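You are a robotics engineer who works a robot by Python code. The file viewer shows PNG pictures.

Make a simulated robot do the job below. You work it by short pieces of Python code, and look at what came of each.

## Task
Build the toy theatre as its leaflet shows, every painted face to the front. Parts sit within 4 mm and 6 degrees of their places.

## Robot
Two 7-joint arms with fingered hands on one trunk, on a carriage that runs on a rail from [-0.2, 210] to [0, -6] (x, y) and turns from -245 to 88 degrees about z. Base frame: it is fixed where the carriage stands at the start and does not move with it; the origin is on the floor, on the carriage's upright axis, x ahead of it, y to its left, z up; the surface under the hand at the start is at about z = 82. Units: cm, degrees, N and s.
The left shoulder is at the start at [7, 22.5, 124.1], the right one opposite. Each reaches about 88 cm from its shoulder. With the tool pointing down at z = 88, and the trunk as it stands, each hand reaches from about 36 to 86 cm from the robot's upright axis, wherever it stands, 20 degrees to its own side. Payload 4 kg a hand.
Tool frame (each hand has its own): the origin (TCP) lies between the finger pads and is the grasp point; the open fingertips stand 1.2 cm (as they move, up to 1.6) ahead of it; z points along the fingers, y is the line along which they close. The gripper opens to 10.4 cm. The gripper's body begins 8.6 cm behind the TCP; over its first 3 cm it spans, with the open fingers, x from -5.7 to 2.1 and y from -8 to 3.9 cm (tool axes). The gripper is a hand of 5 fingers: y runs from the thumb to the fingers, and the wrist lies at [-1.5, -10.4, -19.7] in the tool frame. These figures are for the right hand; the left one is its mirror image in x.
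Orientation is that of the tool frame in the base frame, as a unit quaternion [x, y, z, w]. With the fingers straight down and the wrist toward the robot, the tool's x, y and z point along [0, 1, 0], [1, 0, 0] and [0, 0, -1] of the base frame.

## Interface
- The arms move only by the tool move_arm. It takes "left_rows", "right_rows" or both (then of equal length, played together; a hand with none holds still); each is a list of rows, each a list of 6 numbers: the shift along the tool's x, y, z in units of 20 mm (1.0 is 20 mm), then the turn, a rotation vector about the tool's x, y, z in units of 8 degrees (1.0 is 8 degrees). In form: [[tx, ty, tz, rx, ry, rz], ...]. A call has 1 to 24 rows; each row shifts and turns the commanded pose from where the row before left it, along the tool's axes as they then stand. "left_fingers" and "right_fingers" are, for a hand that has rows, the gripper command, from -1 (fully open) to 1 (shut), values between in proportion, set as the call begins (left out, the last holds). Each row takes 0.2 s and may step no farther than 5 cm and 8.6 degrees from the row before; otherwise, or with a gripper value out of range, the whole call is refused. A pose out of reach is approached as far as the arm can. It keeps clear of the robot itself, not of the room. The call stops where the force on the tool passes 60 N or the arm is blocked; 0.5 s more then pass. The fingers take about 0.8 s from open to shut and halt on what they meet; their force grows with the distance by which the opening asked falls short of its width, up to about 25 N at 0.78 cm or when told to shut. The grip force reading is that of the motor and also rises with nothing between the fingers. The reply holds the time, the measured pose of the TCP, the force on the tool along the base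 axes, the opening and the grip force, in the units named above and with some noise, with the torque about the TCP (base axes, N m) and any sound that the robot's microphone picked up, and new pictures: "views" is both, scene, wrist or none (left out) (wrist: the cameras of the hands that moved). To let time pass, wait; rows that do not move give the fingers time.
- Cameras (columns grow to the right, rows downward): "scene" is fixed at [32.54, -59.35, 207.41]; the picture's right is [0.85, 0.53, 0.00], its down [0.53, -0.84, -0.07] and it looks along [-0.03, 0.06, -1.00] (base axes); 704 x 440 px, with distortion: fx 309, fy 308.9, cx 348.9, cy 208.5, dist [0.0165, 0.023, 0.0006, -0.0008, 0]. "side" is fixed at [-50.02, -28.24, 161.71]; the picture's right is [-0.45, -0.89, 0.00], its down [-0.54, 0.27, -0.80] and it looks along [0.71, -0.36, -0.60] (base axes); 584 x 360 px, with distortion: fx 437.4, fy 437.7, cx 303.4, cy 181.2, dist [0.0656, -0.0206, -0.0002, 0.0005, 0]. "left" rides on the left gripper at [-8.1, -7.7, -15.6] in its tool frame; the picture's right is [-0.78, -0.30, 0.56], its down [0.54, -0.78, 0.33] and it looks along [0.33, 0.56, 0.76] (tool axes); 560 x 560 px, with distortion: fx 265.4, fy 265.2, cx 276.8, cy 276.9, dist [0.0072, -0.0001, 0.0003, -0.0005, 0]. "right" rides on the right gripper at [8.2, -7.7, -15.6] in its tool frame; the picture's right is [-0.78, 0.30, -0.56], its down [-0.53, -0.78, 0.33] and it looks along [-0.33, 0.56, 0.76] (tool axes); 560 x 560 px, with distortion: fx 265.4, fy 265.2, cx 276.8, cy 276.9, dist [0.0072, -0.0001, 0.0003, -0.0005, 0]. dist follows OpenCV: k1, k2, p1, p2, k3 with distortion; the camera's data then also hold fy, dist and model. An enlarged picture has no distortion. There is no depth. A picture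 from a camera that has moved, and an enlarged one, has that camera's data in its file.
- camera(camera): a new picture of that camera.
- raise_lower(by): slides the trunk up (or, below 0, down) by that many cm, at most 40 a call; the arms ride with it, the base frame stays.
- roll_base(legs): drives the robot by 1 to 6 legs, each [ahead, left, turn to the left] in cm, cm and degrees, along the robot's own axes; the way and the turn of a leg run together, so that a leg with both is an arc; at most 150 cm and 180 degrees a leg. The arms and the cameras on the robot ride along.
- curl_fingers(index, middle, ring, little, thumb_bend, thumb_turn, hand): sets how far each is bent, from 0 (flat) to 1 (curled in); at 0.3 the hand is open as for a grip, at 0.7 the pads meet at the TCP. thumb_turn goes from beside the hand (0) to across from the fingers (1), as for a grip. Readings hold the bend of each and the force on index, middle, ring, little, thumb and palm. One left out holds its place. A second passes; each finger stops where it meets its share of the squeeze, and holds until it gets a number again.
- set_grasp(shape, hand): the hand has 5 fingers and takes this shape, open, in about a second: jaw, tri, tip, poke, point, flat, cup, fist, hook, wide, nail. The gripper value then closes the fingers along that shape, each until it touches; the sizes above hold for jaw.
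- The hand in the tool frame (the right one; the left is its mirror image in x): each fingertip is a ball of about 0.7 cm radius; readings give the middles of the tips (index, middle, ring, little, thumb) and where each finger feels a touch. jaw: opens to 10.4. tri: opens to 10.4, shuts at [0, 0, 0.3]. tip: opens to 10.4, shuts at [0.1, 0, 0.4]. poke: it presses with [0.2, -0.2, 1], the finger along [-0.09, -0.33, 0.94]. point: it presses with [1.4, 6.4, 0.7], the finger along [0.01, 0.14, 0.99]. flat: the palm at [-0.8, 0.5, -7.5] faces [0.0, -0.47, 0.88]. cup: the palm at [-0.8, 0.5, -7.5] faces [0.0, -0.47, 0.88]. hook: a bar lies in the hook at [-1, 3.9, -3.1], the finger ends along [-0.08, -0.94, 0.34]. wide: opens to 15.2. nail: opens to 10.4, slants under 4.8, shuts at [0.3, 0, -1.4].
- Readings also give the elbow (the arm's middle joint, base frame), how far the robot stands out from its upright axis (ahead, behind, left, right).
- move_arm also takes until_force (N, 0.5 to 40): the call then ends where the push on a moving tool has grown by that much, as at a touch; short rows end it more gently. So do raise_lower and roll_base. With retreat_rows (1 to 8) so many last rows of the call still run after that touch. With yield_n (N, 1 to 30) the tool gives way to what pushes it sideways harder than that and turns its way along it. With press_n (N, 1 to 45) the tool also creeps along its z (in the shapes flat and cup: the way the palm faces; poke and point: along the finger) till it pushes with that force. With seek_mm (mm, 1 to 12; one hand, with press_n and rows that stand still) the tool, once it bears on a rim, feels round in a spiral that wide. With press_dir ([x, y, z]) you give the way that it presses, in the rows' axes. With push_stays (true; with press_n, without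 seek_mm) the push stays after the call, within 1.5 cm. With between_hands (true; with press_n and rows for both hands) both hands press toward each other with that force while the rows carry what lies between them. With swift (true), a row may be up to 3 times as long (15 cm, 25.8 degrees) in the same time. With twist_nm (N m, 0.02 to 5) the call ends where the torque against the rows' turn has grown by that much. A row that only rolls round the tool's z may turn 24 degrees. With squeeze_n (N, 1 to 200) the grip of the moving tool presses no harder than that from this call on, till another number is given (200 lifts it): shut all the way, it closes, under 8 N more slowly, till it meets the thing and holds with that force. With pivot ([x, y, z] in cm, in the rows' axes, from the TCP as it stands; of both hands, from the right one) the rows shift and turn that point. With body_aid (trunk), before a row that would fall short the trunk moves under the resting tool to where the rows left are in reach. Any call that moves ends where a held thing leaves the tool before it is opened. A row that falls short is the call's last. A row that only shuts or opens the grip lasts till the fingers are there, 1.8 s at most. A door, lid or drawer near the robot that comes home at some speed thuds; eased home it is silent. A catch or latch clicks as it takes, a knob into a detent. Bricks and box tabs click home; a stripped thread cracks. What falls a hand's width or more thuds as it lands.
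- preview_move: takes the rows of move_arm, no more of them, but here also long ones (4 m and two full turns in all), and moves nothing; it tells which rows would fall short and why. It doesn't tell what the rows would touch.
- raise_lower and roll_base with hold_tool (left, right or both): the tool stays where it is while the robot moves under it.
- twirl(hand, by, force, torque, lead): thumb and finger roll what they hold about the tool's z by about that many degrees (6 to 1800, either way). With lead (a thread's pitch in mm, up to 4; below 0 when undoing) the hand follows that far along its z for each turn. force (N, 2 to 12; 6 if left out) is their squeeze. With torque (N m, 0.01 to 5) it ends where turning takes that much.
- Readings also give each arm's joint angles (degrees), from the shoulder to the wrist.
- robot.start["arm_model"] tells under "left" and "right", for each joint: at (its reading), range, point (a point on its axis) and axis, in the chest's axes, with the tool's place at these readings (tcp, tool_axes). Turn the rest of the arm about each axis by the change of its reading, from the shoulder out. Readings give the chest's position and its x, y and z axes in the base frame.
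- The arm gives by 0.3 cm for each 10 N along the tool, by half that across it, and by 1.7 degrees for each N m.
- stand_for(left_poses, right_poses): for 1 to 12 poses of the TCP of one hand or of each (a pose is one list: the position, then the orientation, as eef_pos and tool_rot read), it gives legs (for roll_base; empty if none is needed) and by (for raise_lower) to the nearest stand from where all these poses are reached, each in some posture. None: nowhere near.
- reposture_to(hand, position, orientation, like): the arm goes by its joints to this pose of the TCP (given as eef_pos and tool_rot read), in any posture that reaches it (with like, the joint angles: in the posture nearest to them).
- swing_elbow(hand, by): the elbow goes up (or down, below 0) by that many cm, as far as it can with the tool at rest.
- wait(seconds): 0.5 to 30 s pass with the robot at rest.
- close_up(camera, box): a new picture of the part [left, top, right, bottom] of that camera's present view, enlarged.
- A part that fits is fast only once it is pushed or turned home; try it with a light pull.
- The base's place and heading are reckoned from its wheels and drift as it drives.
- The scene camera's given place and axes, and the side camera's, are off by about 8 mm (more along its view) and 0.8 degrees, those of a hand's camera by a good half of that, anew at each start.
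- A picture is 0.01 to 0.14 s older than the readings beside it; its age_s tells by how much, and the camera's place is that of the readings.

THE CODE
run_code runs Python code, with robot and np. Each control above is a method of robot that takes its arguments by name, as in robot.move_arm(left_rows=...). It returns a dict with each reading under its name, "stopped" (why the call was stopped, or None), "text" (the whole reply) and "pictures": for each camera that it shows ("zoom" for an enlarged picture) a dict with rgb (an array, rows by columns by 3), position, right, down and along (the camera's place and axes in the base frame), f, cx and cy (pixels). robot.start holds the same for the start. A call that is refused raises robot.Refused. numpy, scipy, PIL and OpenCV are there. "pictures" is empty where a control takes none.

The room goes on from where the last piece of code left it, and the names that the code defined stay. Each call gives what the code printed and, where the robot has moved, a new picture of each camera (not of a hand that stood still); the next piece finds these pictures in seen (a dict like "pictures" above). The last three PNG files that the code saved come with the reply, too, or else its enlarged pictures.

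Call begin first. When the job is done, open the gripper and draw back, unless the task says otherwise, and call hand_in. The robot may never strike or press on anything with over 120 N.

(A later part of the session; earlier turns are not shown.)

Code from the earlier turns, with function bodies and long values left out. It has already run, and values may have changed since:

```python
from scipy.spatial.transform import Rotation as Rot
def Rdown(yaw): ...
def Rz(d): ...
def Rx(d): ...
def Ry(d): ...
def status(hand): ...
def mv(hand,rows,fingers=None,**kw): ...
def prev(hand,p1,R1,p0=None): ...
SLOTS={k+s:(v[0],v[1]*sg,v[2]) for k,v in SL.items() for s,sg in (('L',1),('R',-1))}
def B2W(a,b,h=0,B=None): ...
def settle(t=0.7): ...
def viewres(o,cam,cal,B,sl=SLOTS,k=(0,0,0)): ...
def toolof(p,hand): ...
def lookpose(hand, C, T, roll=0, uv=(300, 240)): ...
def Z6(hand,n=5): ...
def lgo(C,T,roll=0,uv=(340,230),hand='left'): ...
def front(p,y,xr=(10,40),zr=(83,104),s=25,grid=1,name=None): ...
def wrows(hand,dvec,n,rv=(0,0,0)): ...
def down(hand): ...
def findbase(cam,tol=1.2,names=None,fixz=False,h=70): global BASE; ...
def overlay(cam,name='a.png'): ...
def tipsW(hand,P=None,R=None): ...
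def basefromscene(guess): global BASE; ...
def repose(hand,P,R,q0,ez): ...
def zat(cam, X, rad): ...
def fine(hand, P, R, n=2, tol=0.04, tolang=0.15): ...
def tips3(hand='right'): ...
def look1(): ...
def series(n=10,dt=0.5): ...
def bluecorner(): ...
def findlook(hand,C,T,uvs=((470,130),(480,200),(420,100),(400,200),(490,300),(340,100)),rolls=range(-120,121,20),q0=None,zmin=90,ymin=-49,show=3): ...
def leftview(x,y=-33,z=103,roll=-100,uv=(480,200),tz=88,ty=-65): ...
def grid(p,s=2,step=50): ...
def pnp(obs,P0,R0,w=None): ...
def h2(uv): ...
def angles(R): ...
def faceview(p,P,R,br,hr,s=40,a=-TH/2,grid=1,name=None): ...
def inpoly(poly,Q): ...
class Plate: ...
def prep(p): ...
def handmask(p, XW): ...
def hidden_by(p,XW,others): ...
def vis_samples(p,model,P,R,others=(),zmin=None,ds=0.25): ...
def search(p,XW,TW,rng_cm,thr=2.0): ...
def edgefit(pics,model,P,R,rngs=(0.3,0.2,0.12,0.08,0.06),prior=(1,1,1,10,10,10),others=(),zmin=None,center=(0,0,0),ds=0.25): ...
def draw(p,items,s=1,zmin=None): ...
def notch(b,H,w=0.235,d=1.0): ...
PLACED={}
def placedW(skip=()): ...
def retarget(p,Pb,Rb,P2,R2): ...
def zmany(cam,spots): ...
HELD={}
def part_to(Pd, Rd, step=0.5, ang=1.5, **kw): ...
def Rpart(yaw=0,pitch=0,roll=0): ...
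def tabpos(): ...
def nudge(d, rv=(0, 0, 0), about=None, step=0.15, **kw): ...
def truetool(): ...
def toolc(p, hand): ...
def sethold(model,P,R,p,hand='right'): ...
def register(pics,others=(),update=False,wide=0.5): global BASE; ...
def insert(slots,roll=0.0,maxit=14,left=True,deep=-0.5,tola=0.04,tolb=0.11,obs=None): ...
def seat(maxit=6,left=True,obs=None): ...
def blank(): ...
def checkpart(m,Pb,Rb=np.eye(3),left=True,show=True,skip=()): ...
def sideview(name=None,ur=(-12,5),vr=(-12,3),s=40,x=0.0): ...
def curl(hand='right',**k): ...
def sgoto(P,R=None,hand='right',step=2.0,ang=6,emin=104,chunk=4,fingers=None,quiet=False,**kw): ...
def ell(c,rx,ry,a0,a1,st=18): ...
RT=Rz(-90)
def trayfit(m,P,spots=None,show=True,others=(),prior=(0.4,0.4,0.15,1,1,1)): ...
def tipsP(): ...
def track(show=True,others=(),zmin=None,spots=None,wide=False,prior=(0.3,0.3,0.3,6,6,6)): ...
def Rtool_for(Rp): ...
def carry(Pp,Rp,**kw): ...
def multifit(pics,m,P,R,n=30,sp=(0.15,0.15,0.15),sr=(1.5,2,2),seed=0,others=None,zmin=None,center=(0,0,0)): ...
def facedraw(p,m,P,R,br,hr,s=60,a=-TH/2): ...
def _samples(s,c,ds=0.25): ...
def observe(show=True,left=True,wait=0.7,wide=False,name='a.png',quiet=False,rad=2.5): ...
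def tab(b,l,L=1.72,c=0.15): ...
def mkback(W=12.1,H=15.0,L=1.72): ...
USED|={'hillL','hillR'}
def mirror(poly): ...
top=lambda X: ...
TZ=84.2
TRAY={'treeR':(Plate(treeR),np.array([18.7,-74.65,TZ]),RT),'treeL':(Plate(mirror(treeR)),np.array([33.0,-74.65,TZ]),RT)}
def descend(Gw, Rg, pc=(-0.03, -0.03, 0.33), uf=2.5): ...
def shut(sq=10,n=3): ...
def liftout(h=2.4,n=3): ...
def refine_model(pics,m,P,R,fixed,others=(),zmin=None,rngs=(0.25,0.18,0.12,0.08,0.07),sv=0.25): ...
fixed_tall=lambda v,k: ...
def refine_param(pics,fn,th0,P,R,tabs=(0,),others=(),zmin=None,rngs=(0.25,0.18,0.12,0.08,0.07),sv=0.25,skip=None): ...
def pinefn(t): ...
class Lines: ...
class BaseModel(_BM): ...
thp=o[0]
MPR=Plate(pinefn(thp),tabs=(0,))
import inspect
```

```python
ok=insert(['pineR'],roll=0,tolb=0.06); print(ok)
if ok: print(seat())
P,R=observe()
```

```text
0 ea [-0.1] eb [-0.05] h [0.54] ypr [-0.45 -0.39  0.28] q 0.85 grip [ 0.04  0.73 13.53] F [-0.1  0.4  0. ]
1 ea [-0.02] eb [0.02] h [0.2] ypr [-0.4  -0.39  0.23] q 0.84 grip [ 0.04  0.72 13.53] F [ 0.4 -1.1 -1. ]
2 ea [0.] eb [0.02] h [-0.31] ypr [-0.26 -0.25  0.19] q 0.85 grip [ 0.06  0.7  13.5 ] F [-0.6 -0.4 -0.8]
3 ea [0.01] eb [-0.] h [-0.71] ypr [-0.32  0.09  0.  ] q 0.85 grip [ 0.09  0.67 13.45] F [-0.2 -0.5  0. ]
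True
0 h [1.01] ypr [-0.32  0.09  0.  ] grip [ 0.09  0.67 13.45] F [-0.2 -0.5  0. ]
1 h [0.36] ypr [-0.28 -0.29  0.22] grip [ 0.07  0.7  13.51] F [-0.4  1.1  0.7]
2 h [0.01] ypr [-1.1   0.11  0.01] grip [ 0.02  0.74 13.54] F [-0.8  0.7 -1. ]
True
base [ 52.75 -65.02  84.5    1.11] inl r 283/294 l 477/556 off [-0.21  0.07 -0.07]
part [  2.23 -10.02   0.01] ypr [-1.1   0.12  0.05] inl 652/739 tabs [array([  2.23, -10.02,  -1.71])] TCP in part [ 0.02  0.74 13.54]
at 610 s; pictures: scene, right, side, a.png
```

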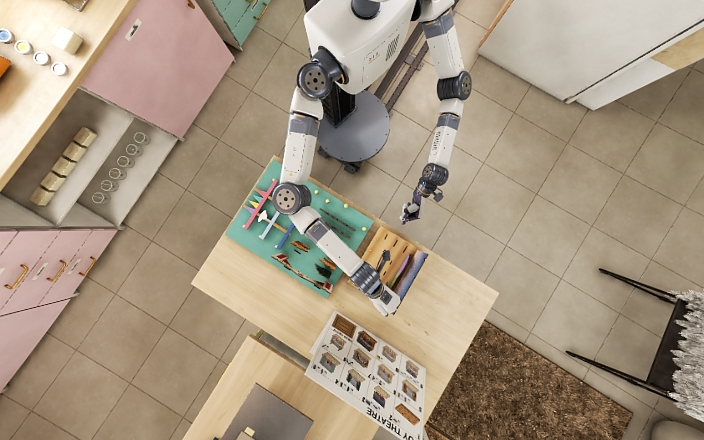

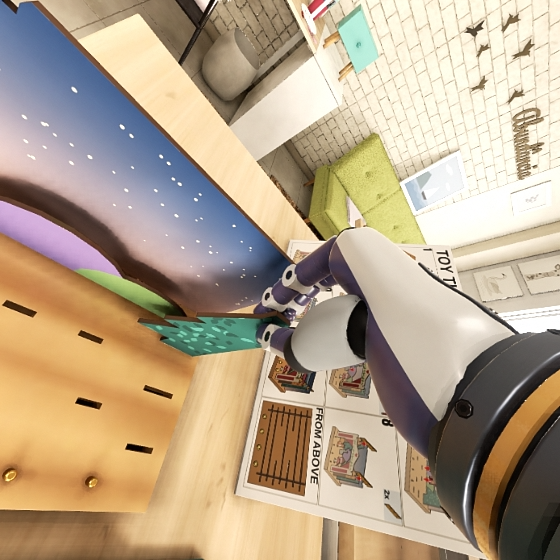

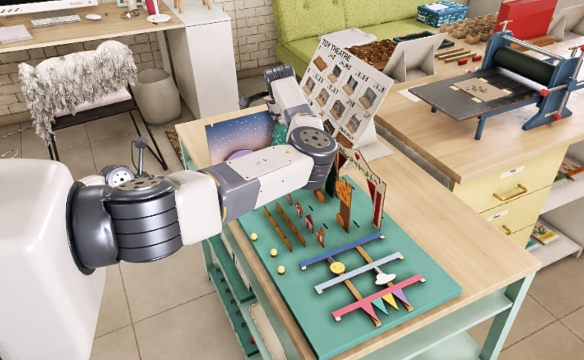

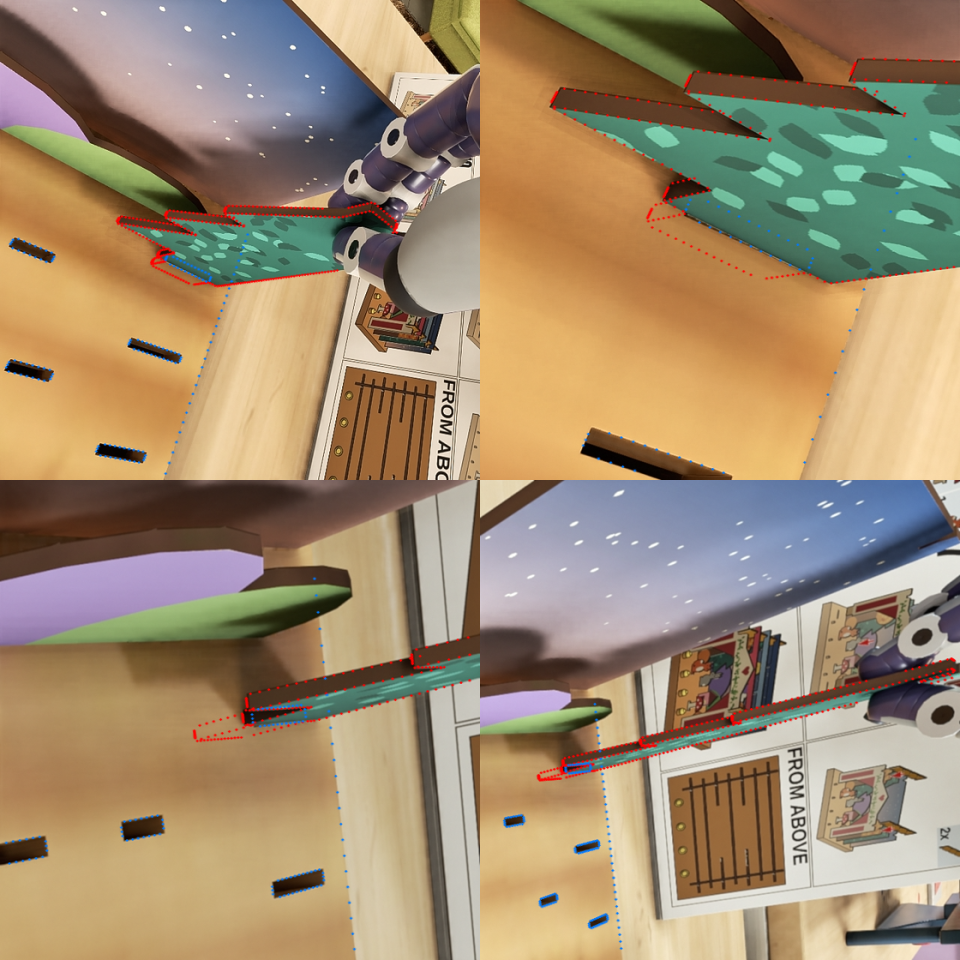

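```python
def release(f=0.72,up=4.0,press=True):
    if press: nudge([0,0,-0.08],until_force=3)
    mv('right',[[0]*6]*5,fingers=f); settle(0.6); print(tips3(),status('right'))
    r=mv('right',wrows('right',[0,0,up],int(up/0.4)),until_force=2.5); print(status('right'))
release()
USED|={'pineR'}
PLACED['pineR']=checkpart(MPR,[2.25,-10,0])
```

```text
idx [0.89 1.42 0.42] mid [-0.77  1.31  0.38] th [ 0.03 -1.65  0.34] f [0. 0. 0.] gap 1.54 right p=[ 55.21 -74.1   97.9 ] F=[-0.5  0.2 -0.6] M=[0.02 0.   0.  ] gap=1.54 ff=0.0 q=[ 69.  56. -62.  63.  66. -50. -10.]
right p=[ 55.09 -74.13 101.74] F=[ 0.5  0.  -1.2] M=[-0.03 -0.03  0.01] gap=1.52 ff=0.0 q=[ 72.  57. -60.  64.  66. -54. -11.]
base [ 52.72 -65.05  84.46   1.17] part [  2.25 -10.06  -0.11] ypr [-0.63  0.03  0.01] inl 658/805
at 616 s; pictures: scene, right, side, a.png
```

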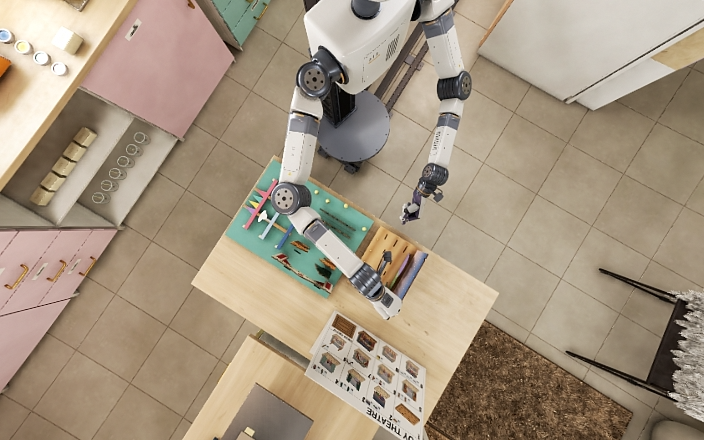

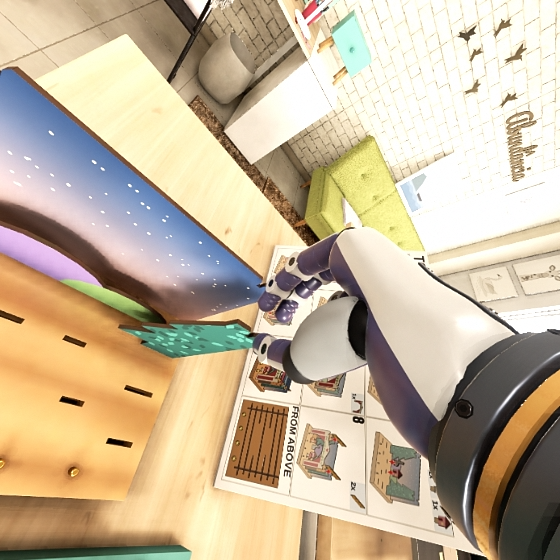

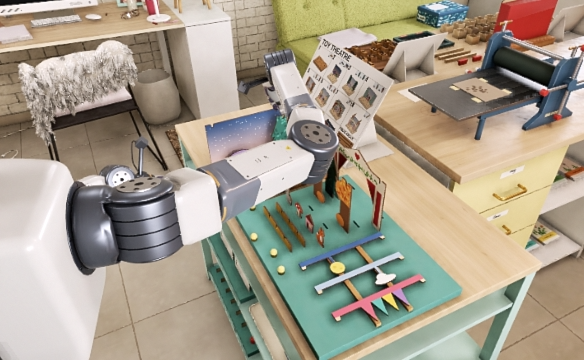

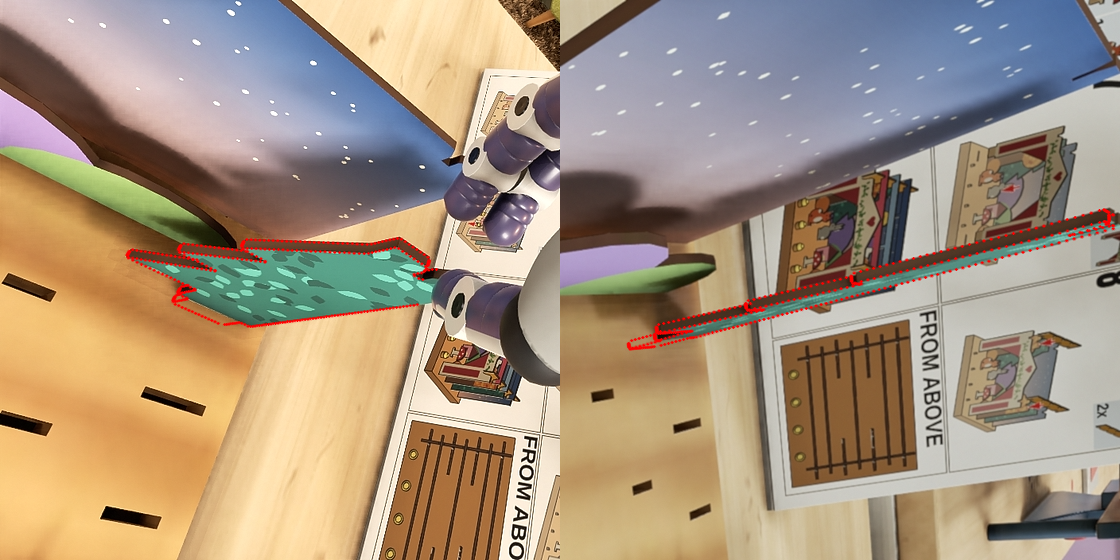

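```python
print('hand in part',Rot.from_matrix(HELD['R'].T).as_matrix())
MPL=Plate(mirror(pinefn(thp)),tabs=(0,))
sgoto([52,-72,107],Rdown(-10)@Rx(-4))
Rg=Rdown(-90)@Ry(-14)@Rx(-5)
print(prev('right',[32.3,-78.3,104.5],Rg)[:200])
sgoto([32.3,-78.3,104.5],Rg,fingers=0.76)
settle(0.6)
P,R=trayfit(MPL,[33.0,-78.35,TZ])
```

```text
hand in part [[ 0.09  0.99  0.08]
 [ 0.96 -0.06 -0.28]
 [-0.28  0.11 -0.96]]
right p=[ 52.01 -72.08 107.13] F=[-0.7 -0.1 -0.1] M=[-0.01 -0.01 -0.01] gap=1.52 ff=0.1 q=[ 76.  60. -55.  65.  76. -66.  -5.] elbow [10.63, -61.95, 117.41] err 0.15 0.1
every row is in reach
right fingertips at the last pose, as now bent (base frame): [[33.2, -79.7, 104.0], [31.5, -79.7, 104.5], [31.3, -77.1, 110.5], [30.3, -76.9, 111.3], [32.3, -76.7, 104.1]]
right p=[ 32.3  -78.27 104.48] F=[-0.2 -0.8  1. ] M=[-0.02 -0.03 -0.01] gap=1.40 ff=0.0 q=[  76.   72.  -67.   88.   41. -106.   73.] elbow [3.72, -63.28, 118.12] err 0.04 0.2
in tray [ 32.91 -78.45  84.36] ypr [-0.17 -0.15  0.03] inl 256/330
at 623 s; pictures: scene, right, side, a.png
```

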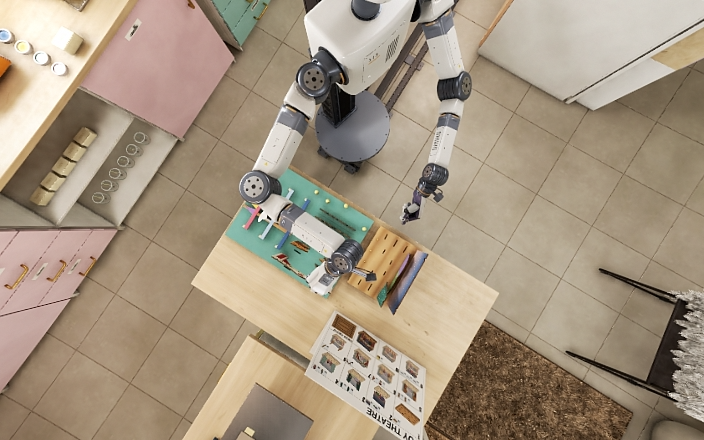

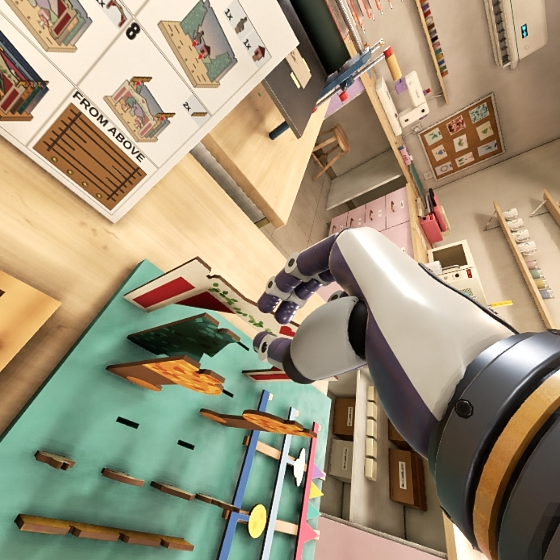

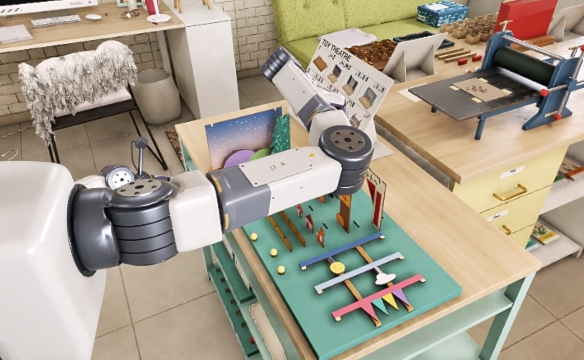

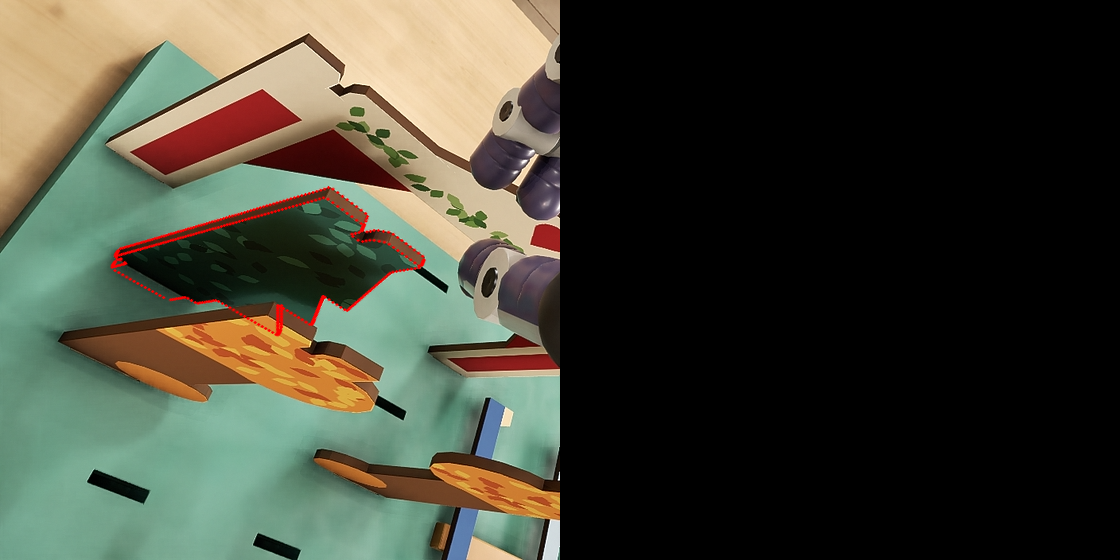

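```python
Gw=P+R@[0,-0.65,13.5]
descend(Gw+[0,0,2.6],Rg)
P,R=trayfit(MPL,P,show=False); print(tipsP()[[0,1,4]])
Gw=P+R@[0,-0.65,13.5]
r=descend(Gw,Rg)
P,R=trayfit(MPL,P); print(tipsP()[[0,1,4]],status('right'))
```

```text
in tray [ 32.9  -78.46  84.47] ypr [ 0.09 -0.17 -0.31] inl 214/273
[[ 1.43  0.2  15.91]
 [ 1.48 -1.39 16.3 ]
 [-1.24 -0.67 15.97]]
in tray [ 33.01 -78.35  84.52] ypr [ 0.22 -0.16 -0.37] inl 182/242
[[ 1.3   0.25 13.36]
 [ 1.34 -1.35 13.75]
 [-1.37 -0.59 13.41]] right p=[ 32.59 -78.34  98.3 ] F=[-0.3 -0.6 -0.9] M=[ 0.03  0.02 -0.01] gap=1.40 ff=0.0 q=[  69.   72.  -69.   86.   40. -100.   79.]
at 628 s; pictures: scene, right, side, a.png
```

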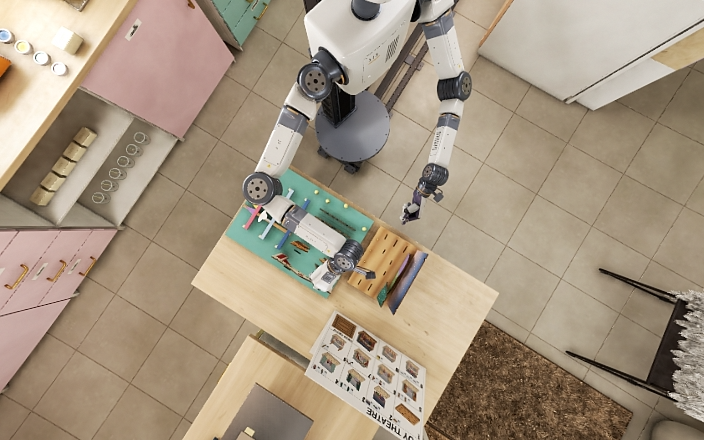

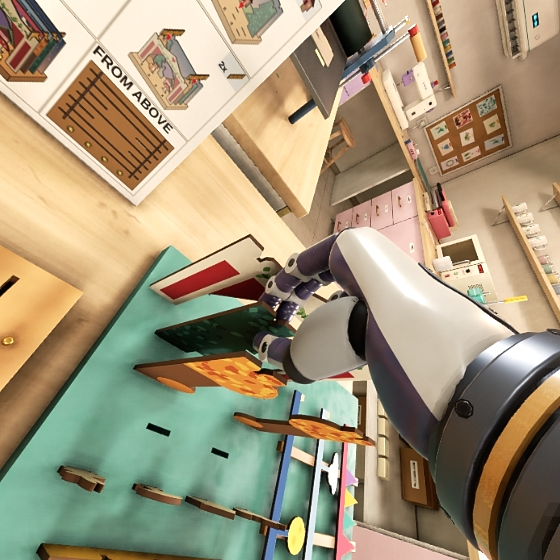

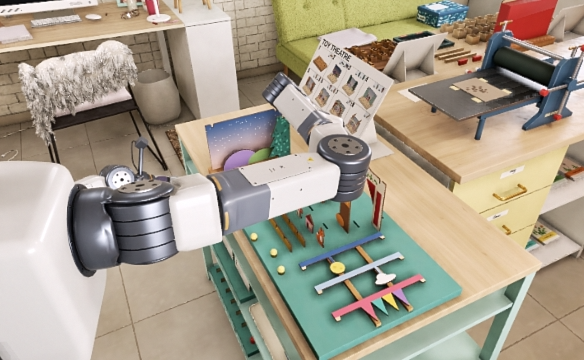

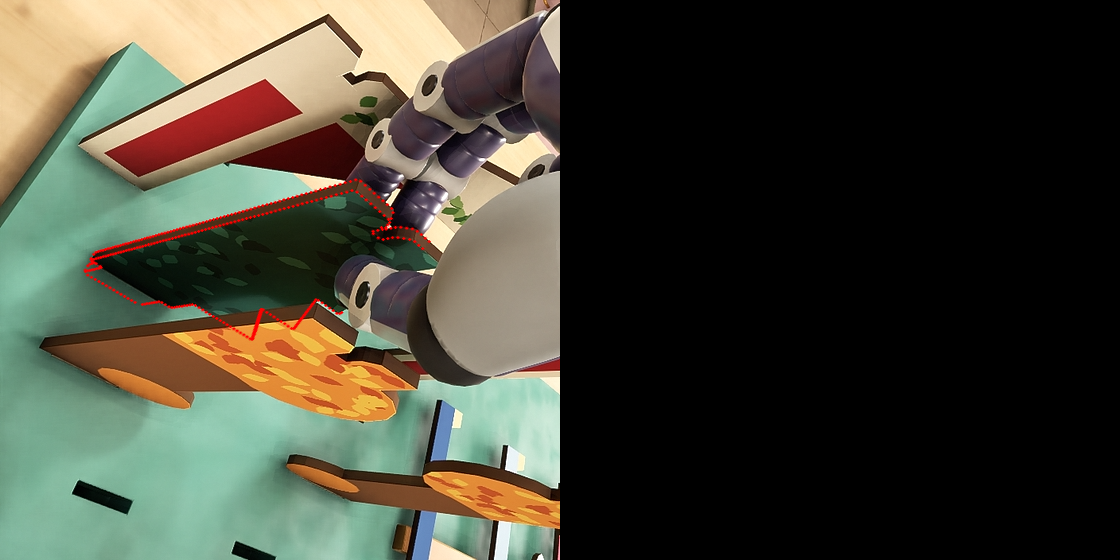

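```python
shut(10)
P,R=track(show=False)
liftout(2.7)
P,R=track()
print(tipsP()[[0,1,4]])
```

```text
idx [0.81 0.62 0.36] mid [-0.75  0.6   0.39] th [ 0.   -0.77  0.29] f [3.8 4.9 8.6] gap 0.08 right p=[ 32.58 -78.34  98.26] F=[0.6 0.5 1.3] M=[-0.02 -0.01 -0.03] gap=0.08 ff=10.2 q=[  69.   72.  -69.   86.   40. -100.   79.]
part [ 32.98 -78.38  84.45] ypr(tray) [-0.44 -0.74 -0.17] inl 186/297
idx [0.81 0.62 0.36] mid [-0.75  0.6   0.39] th [ 0.   -0.77  0.29] f [3.6 5.2 8.7] gap 0.07 right p=[ 32.71 -78.38 101.  ] F=[ 0.4  0.1 -0.2] M=[-0.04  0.02  0.01] gap=0.07 ff=10.4 q=[  71.   72.  -67.   87.   40. -103.   76.]
part [ 33.09 -78.2   87.15] ypr(tray) [-2.06 -0.68  0.11] inl 212/262
[[ 0.82  0.24 13.3 ]
 [ 0.85 -1.28 13.65]
 [-0.54 -0.6  13.47]]
at 635 s; pictures: scene, right, side, a.png
```

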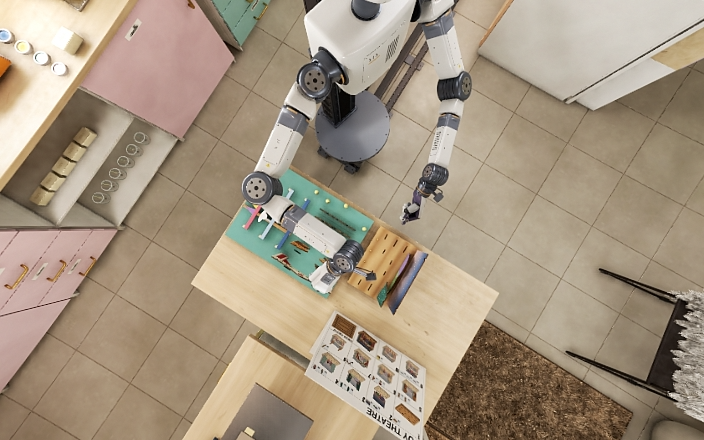

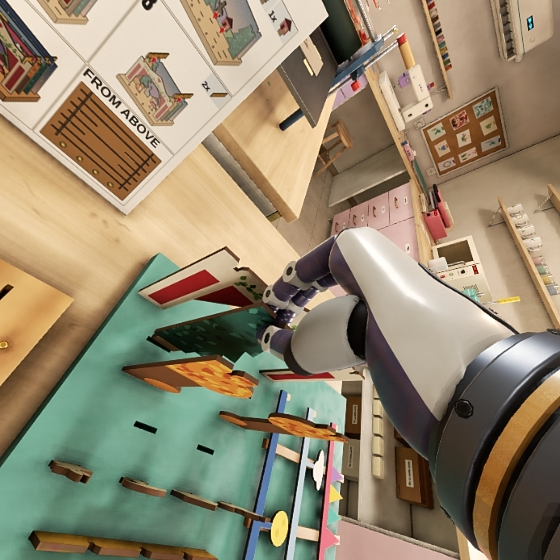

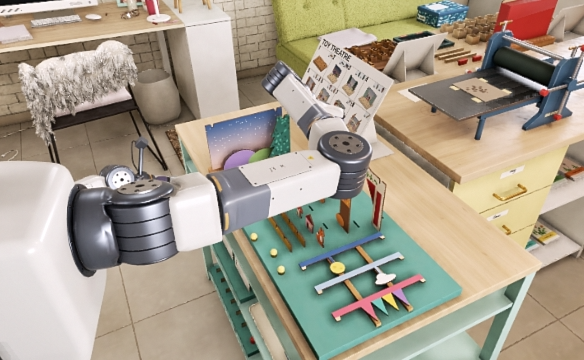

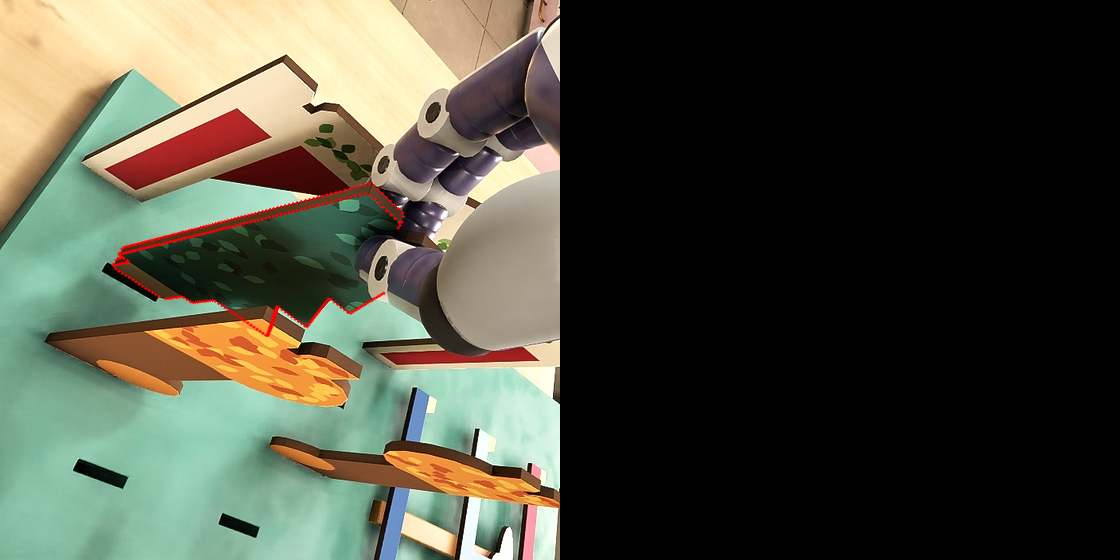

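```python
print(leftview(49,-30,99,uv=(410,200),ty=-58))
carry([33.1,-78.4,89.3],RT)
carry([43.5,-78.0,89.3],RT)
carry([45.5,-70,89.3],Rz(-60))
carry([48,-61,89.3],Rz(-10))
carry(B2W(1.5,10,3.8),Rpart())
P,R=observe()
```

```text
left p=[ 42.67 -41.37  84.87] F=[-0.5  1.2  1.2] M=[-0.04  0.01 -0.03] gap=9.61 ff=0.0 q=[ 43.   6. -69.  76.  64. -34.  89.] err 0.20 cm 0.2 deg
True
right p=[ 32.63 -78.59 103.18] F=[-0.6  0.1 -0.6] M=[ 0.   -0.04  0.01] gap=0.07 ff=10.5 q=[  73.   73.  -66.   87.   41. -103.   72.] elbow [3.58, -63.4, 117.68] err 0.08 0.3
right p=[ 42.82 -78.12 102.98] F=[-0.3  1.2  0.5] M=[ 0.02 -0.03  0.02] gap=0.07 ff=10.7 q=[  78.   54.  -67.   64.   34. -101.   68.] elbow [14.66, -60.26, 117.15] err 0.24 0.2
right p=[ 45.11 -70.53 103.04] F=[ 0.3  0.3 -0.5] M=[-0.03 -0.01  0.01] gap=0.07 ff=9.7 q=[ 73.  61. -65.  88.  38. -93.  57.] elbow [10.13, -62.14, 116.56] err 0.15 0.3
right p=[ 48.27 -61.68 103.19] F=[-0.7 -0.3 -0.2] M=[ 0.02  0.   -0.01] gap=0.07 ff=10.3 q=[ 70.  68. -64. 101.  56. -65.  22.] elbow [5.65, -63.16, 117.08] err 0.24 0.5
right p=[ 54.24 -55.31 101.9 ] F=[-0.7  0.9  0. ] M=[0.02 0.02 0.05] gap=0.07 ff=9.6 q=[ 73.  58. -67.  95.  58. -63.  15.] elbow [12.03, -61.21, 115.82] err 0.26 0.1
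base [ 52.77 -64.89  84.49   1.22] inl r 537/540 l 619/753 off [-0.08 -0.02  0.03]
part [1.55 9.95 3.59] ypr [-0.67  0.25  0.09] inl 612/688 tabs [array([1.54, 9.95, 1.87])] TCP in part [ 0.08 -0.36 13.95]
at 647 s; pictures: scene, right, left, side, a.png
```

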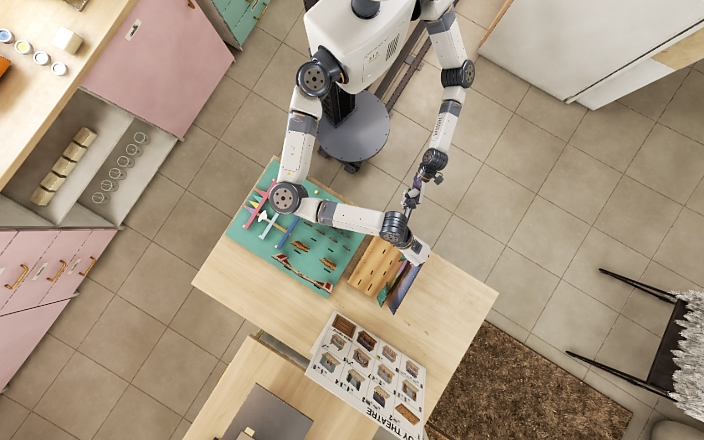

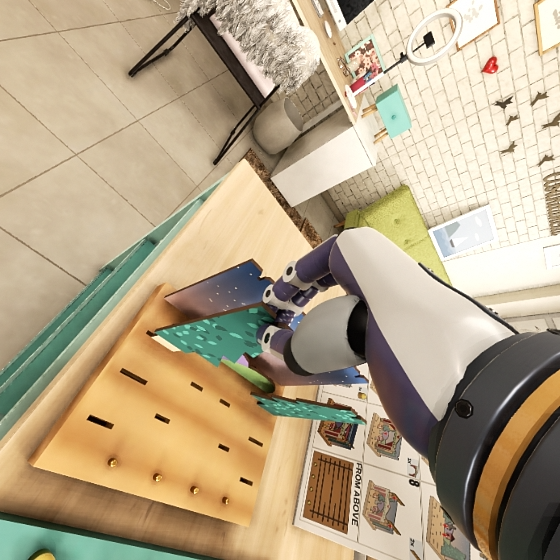

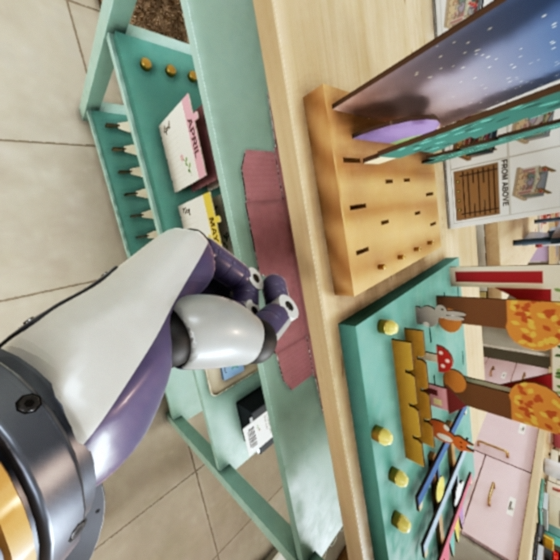

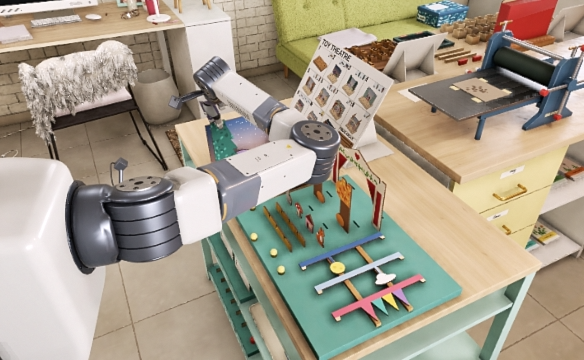

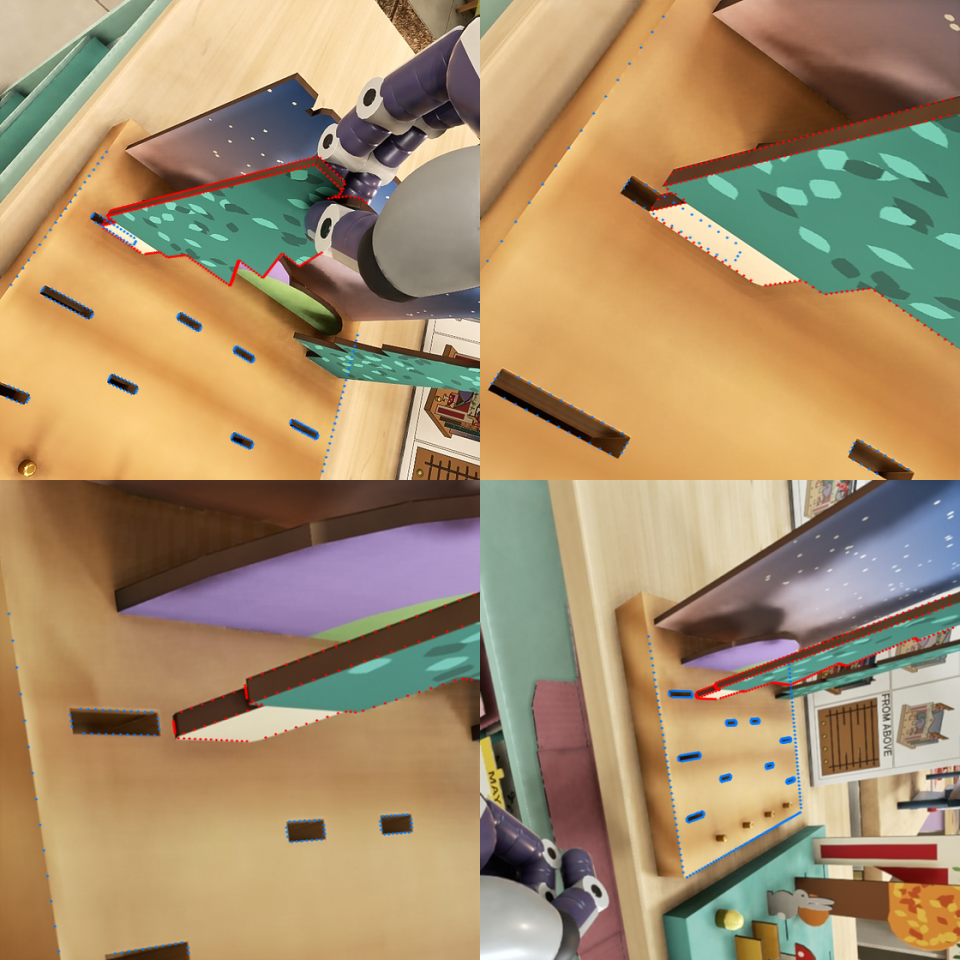

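```python
part_to(B2W(2.25,10,2.3),Rpart())
P,R=observe(show=False)
ok=insert(['pineL'],roll=0,tolb=0.06); print(ok)
if ok: print(seat())
P,R=observe()
```

```text
base [ 52.67 -65.06  84.65   1.18] inl r 548/551 l 584/730 off [ 0.01  0.14 -0.12]
part [2.12 9.94 2.43] ypr [-0.24  0.39  0.37] inl 628/704 tabs [array([2.11, 9.95, 0.71])] TCP in part [ 0.03 -0.31 13.93]
0 ea [0.14] eb [0.05] h [0.71] ypr [-0.24  0.39  0.37] q 0.89 grip [ 0.03 -0.31 13.93] F [1.5 0.3 0.1]
1 ea [-0.07] eb [-0.03] h [0.15] ypr [-0.21  0.27  0.26] q 0.84 grip [ 0.06 -0.34 13.94] F [ 0.3  0.1 -0.2]
2 ea [0.04] eb [0.03] h [0.17] ypr [-0.21  0.16  0.02] q 0.89 grip [ 0.12 -0.41 13.89] F [-0.7 -0.1 -0.6]
3 ea [-0.02] eb [0.05] h [-0.31] ypr [-0.36  0.06 -0.09] q 0.87 grip [ 0.12 -0.4  13.9 ] F [0.7 0.5 0.7]
4 ea [-0.02] eb [0.06] h [-0.69] ypr [-0.36  0.14 -0.03] q 0.87 grip [ 0.11 -0.38 13.9 ] F [ 0.2 -0.4 -0.4]
True
0 h [1.03] ypr [-0.36  0.14 -0.03] grip [ 0.11 -0.38 13.9 ] F [ 0.2 -0.4 -0.4]
1 h [0.33] ypr [-0.34  0.17 -0.35] grip [ 0.11 -0.37 13.94] F [ 0.2 -0.2  0. ]
2 h [-0.02] ypr [-0.41  0.21  0.08] grip [ 0.11 -0.37 13.94] F [ 0.   0.1 -0.4]
True
base [ 52.6  -64.94  84.57   1.1 ] inl r 529/547 l 532/664 off [ 0.08  0.01 -0.06]
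part [ 2.3   9.98 -0.01] ypr [-0.39  0.22  0.04] inl 489/565 tabs [array([ 2.29,  9.99, -1.73])] TCP in part [ 0.12 -0.38 13.93]
at 659 s; pictures: scene, right, side, a.png
```

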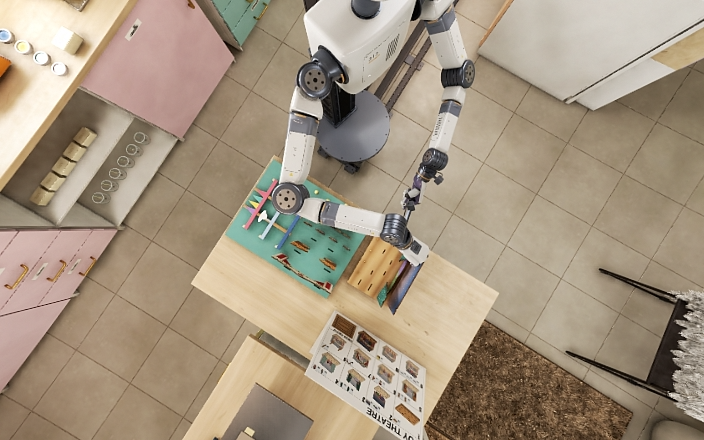

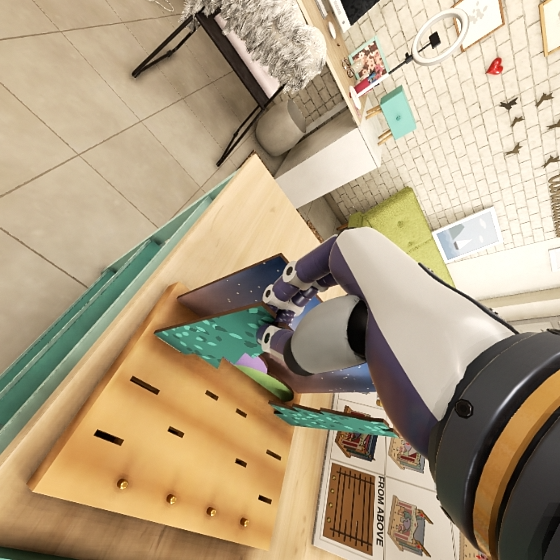

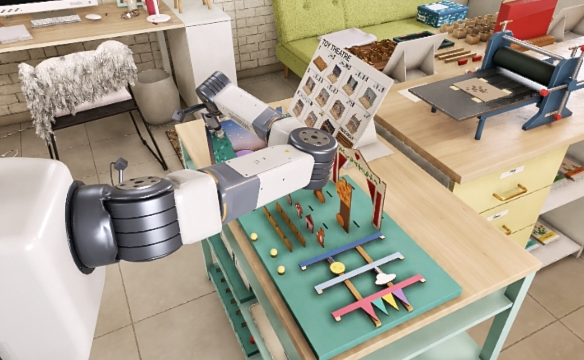

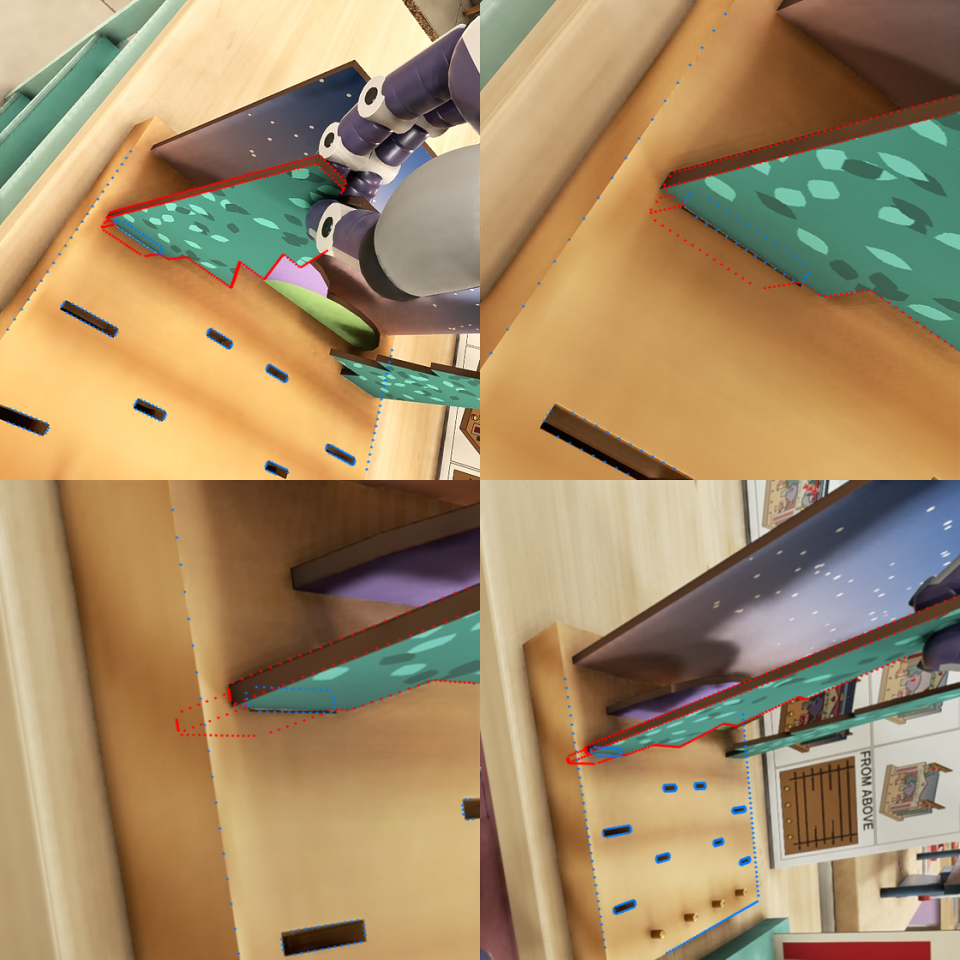

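```python
release()
USED|={'pineL'}
PLACED['pineL']=checkpart(MPL,[2.25,10,0],show=False)
print(TRAY.keys(), SLOTS)
```

```text
idx [0.89 1.37 0.36] mid [-0.86  1.47  0.36] th [ 0.   -1.52  0.34] f [0.1 0.  0. ] gap 1.51 right p=[ 55.03 -55.3   98.42] F=[-0.2 -0.5  0. ] M=[ 0.03  0.   -0.01] gap=1.51 ff=0.0 q=[ 69.  57. -68.  93.  55. -58.  15.]
right p=[ 54.98 -55.3  102.27] F=[ 0.7  0.5 -0.9] M=[ 0.   -0.02 -0.01] gap=1.51 ff=0.2 q=[ 73.  57. -66.  94.  58. -63.  14.]
base [ 52.65 -64.93  84.52   1.23] part [ 2.29 10.    0.  ] ypr [-0.32 -0.11 -0.09] inl 659/728
dict_keys(['treeR', 'treeL']) {'backL': (6.75, 7.0, 3.0), 'backR': (6.75, -7.0, 3.0), 'hillL': (4.5, 4.0, 2.4), 'hillR': (4.5, -4.0, 2.4), 'pineL': (2.25, 10.0, 3.0), 'pineR': (2.25, -10.0, 3.0), 'fig4L': (0, 2.61, 1.8), 'fig4R': (0, -2.39, 1.8), 'treeL': (-2.25, 10.0, 3.0), 'treeR': (-2.25, -10.0, 3.0), 'fig6L': (-4.5, 4.8, 1.8), 'fig6R': (-4.5, -4.8, 1.8), 'prosL': (-6.75, 10.33, 2.4), 'prosR': (-6.75, -10.33, 2.4)}
at 664 s; pictures: scene, right, side, 1801_zoom.png, 1803_zoom.png, 1804_zoom.png
```

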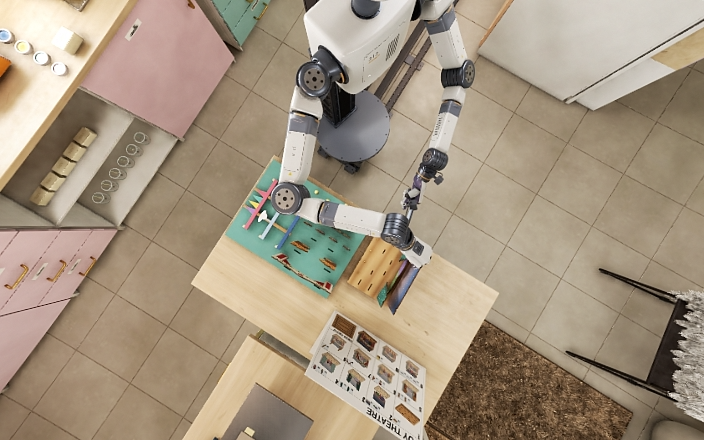

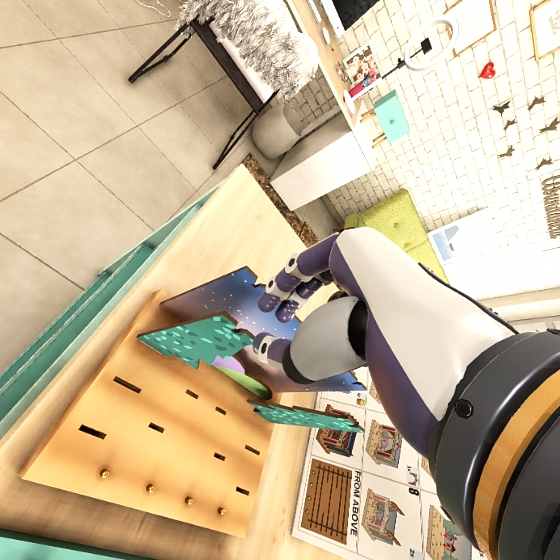

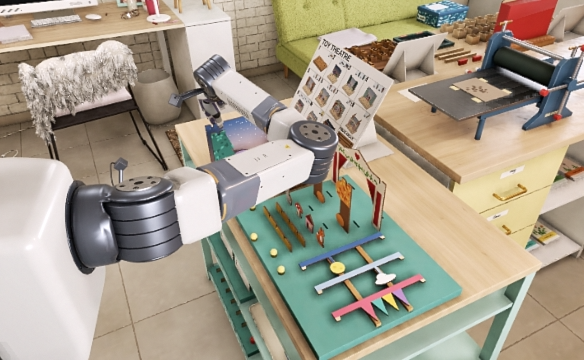

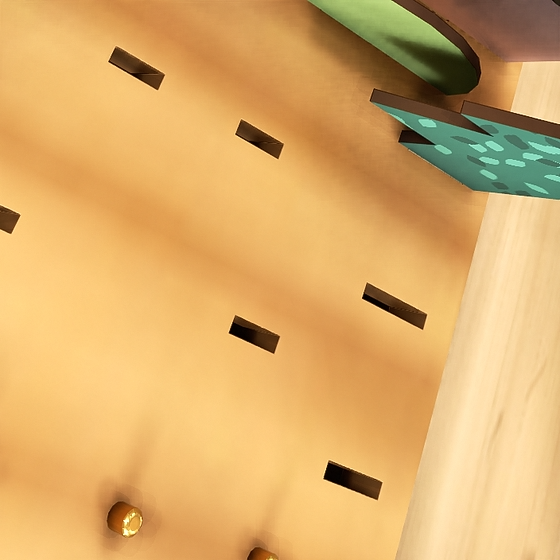

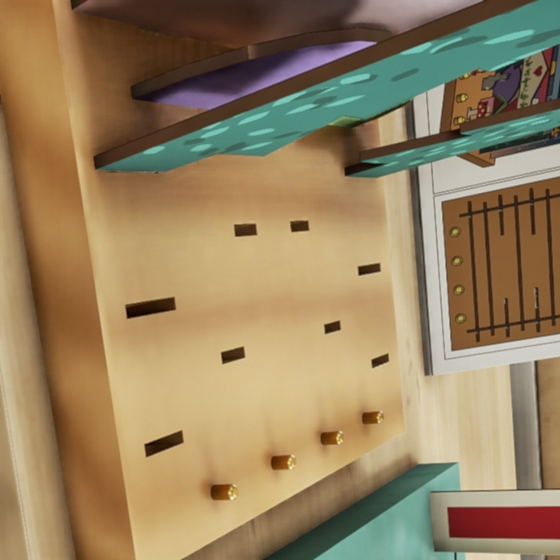

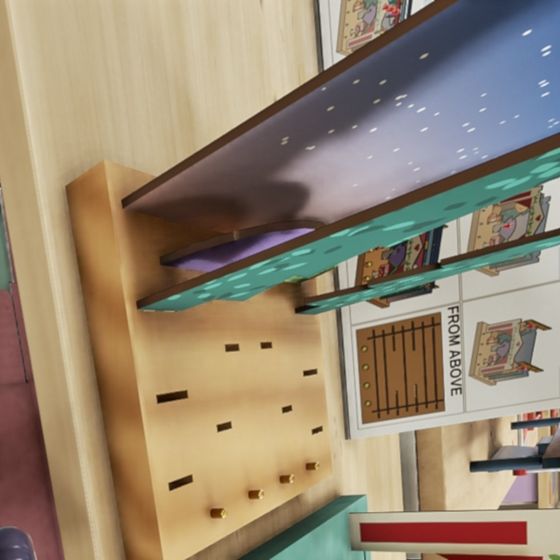

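```python
print(TRAY['treeR'][0].poly if isinstance(TRAY['treeR'],tuple) else TRAY['treeR'])
blank()
```

```text
[[-2.    0.  ]
 [-1.5   0.  ]
 [-1.5  -1.57]
 [-1.35 -1.72]
 [ 1.35 -1.72]
 [ 1.5  -1.57]
 [ 1.5   0.  ]
 [ 2.2   0.  ]
 [ 3.    0.3 ]
 [ 3.9   1.5 ]
 [ 3.    2.8 ]
 [ 2.2   3.1 ]
 [ 2.2   8.3 ]
 [ 3.6   9.  ]
 [ 4.7  11.  ]
 [ 3.9  13.  ]
 [ 2.2  14.  ]
 [ 2.2  15.  ]
 [ 0.52 15.  ]
 [ 0.23 14.55]
 [ 0.23 14.  ]
 [-0.23 14.  ]
 [-0.23 14.55]
 [-0.52 15.  ]
 [-2.   15.  ]]
at 664 s; pictures: a.png
```

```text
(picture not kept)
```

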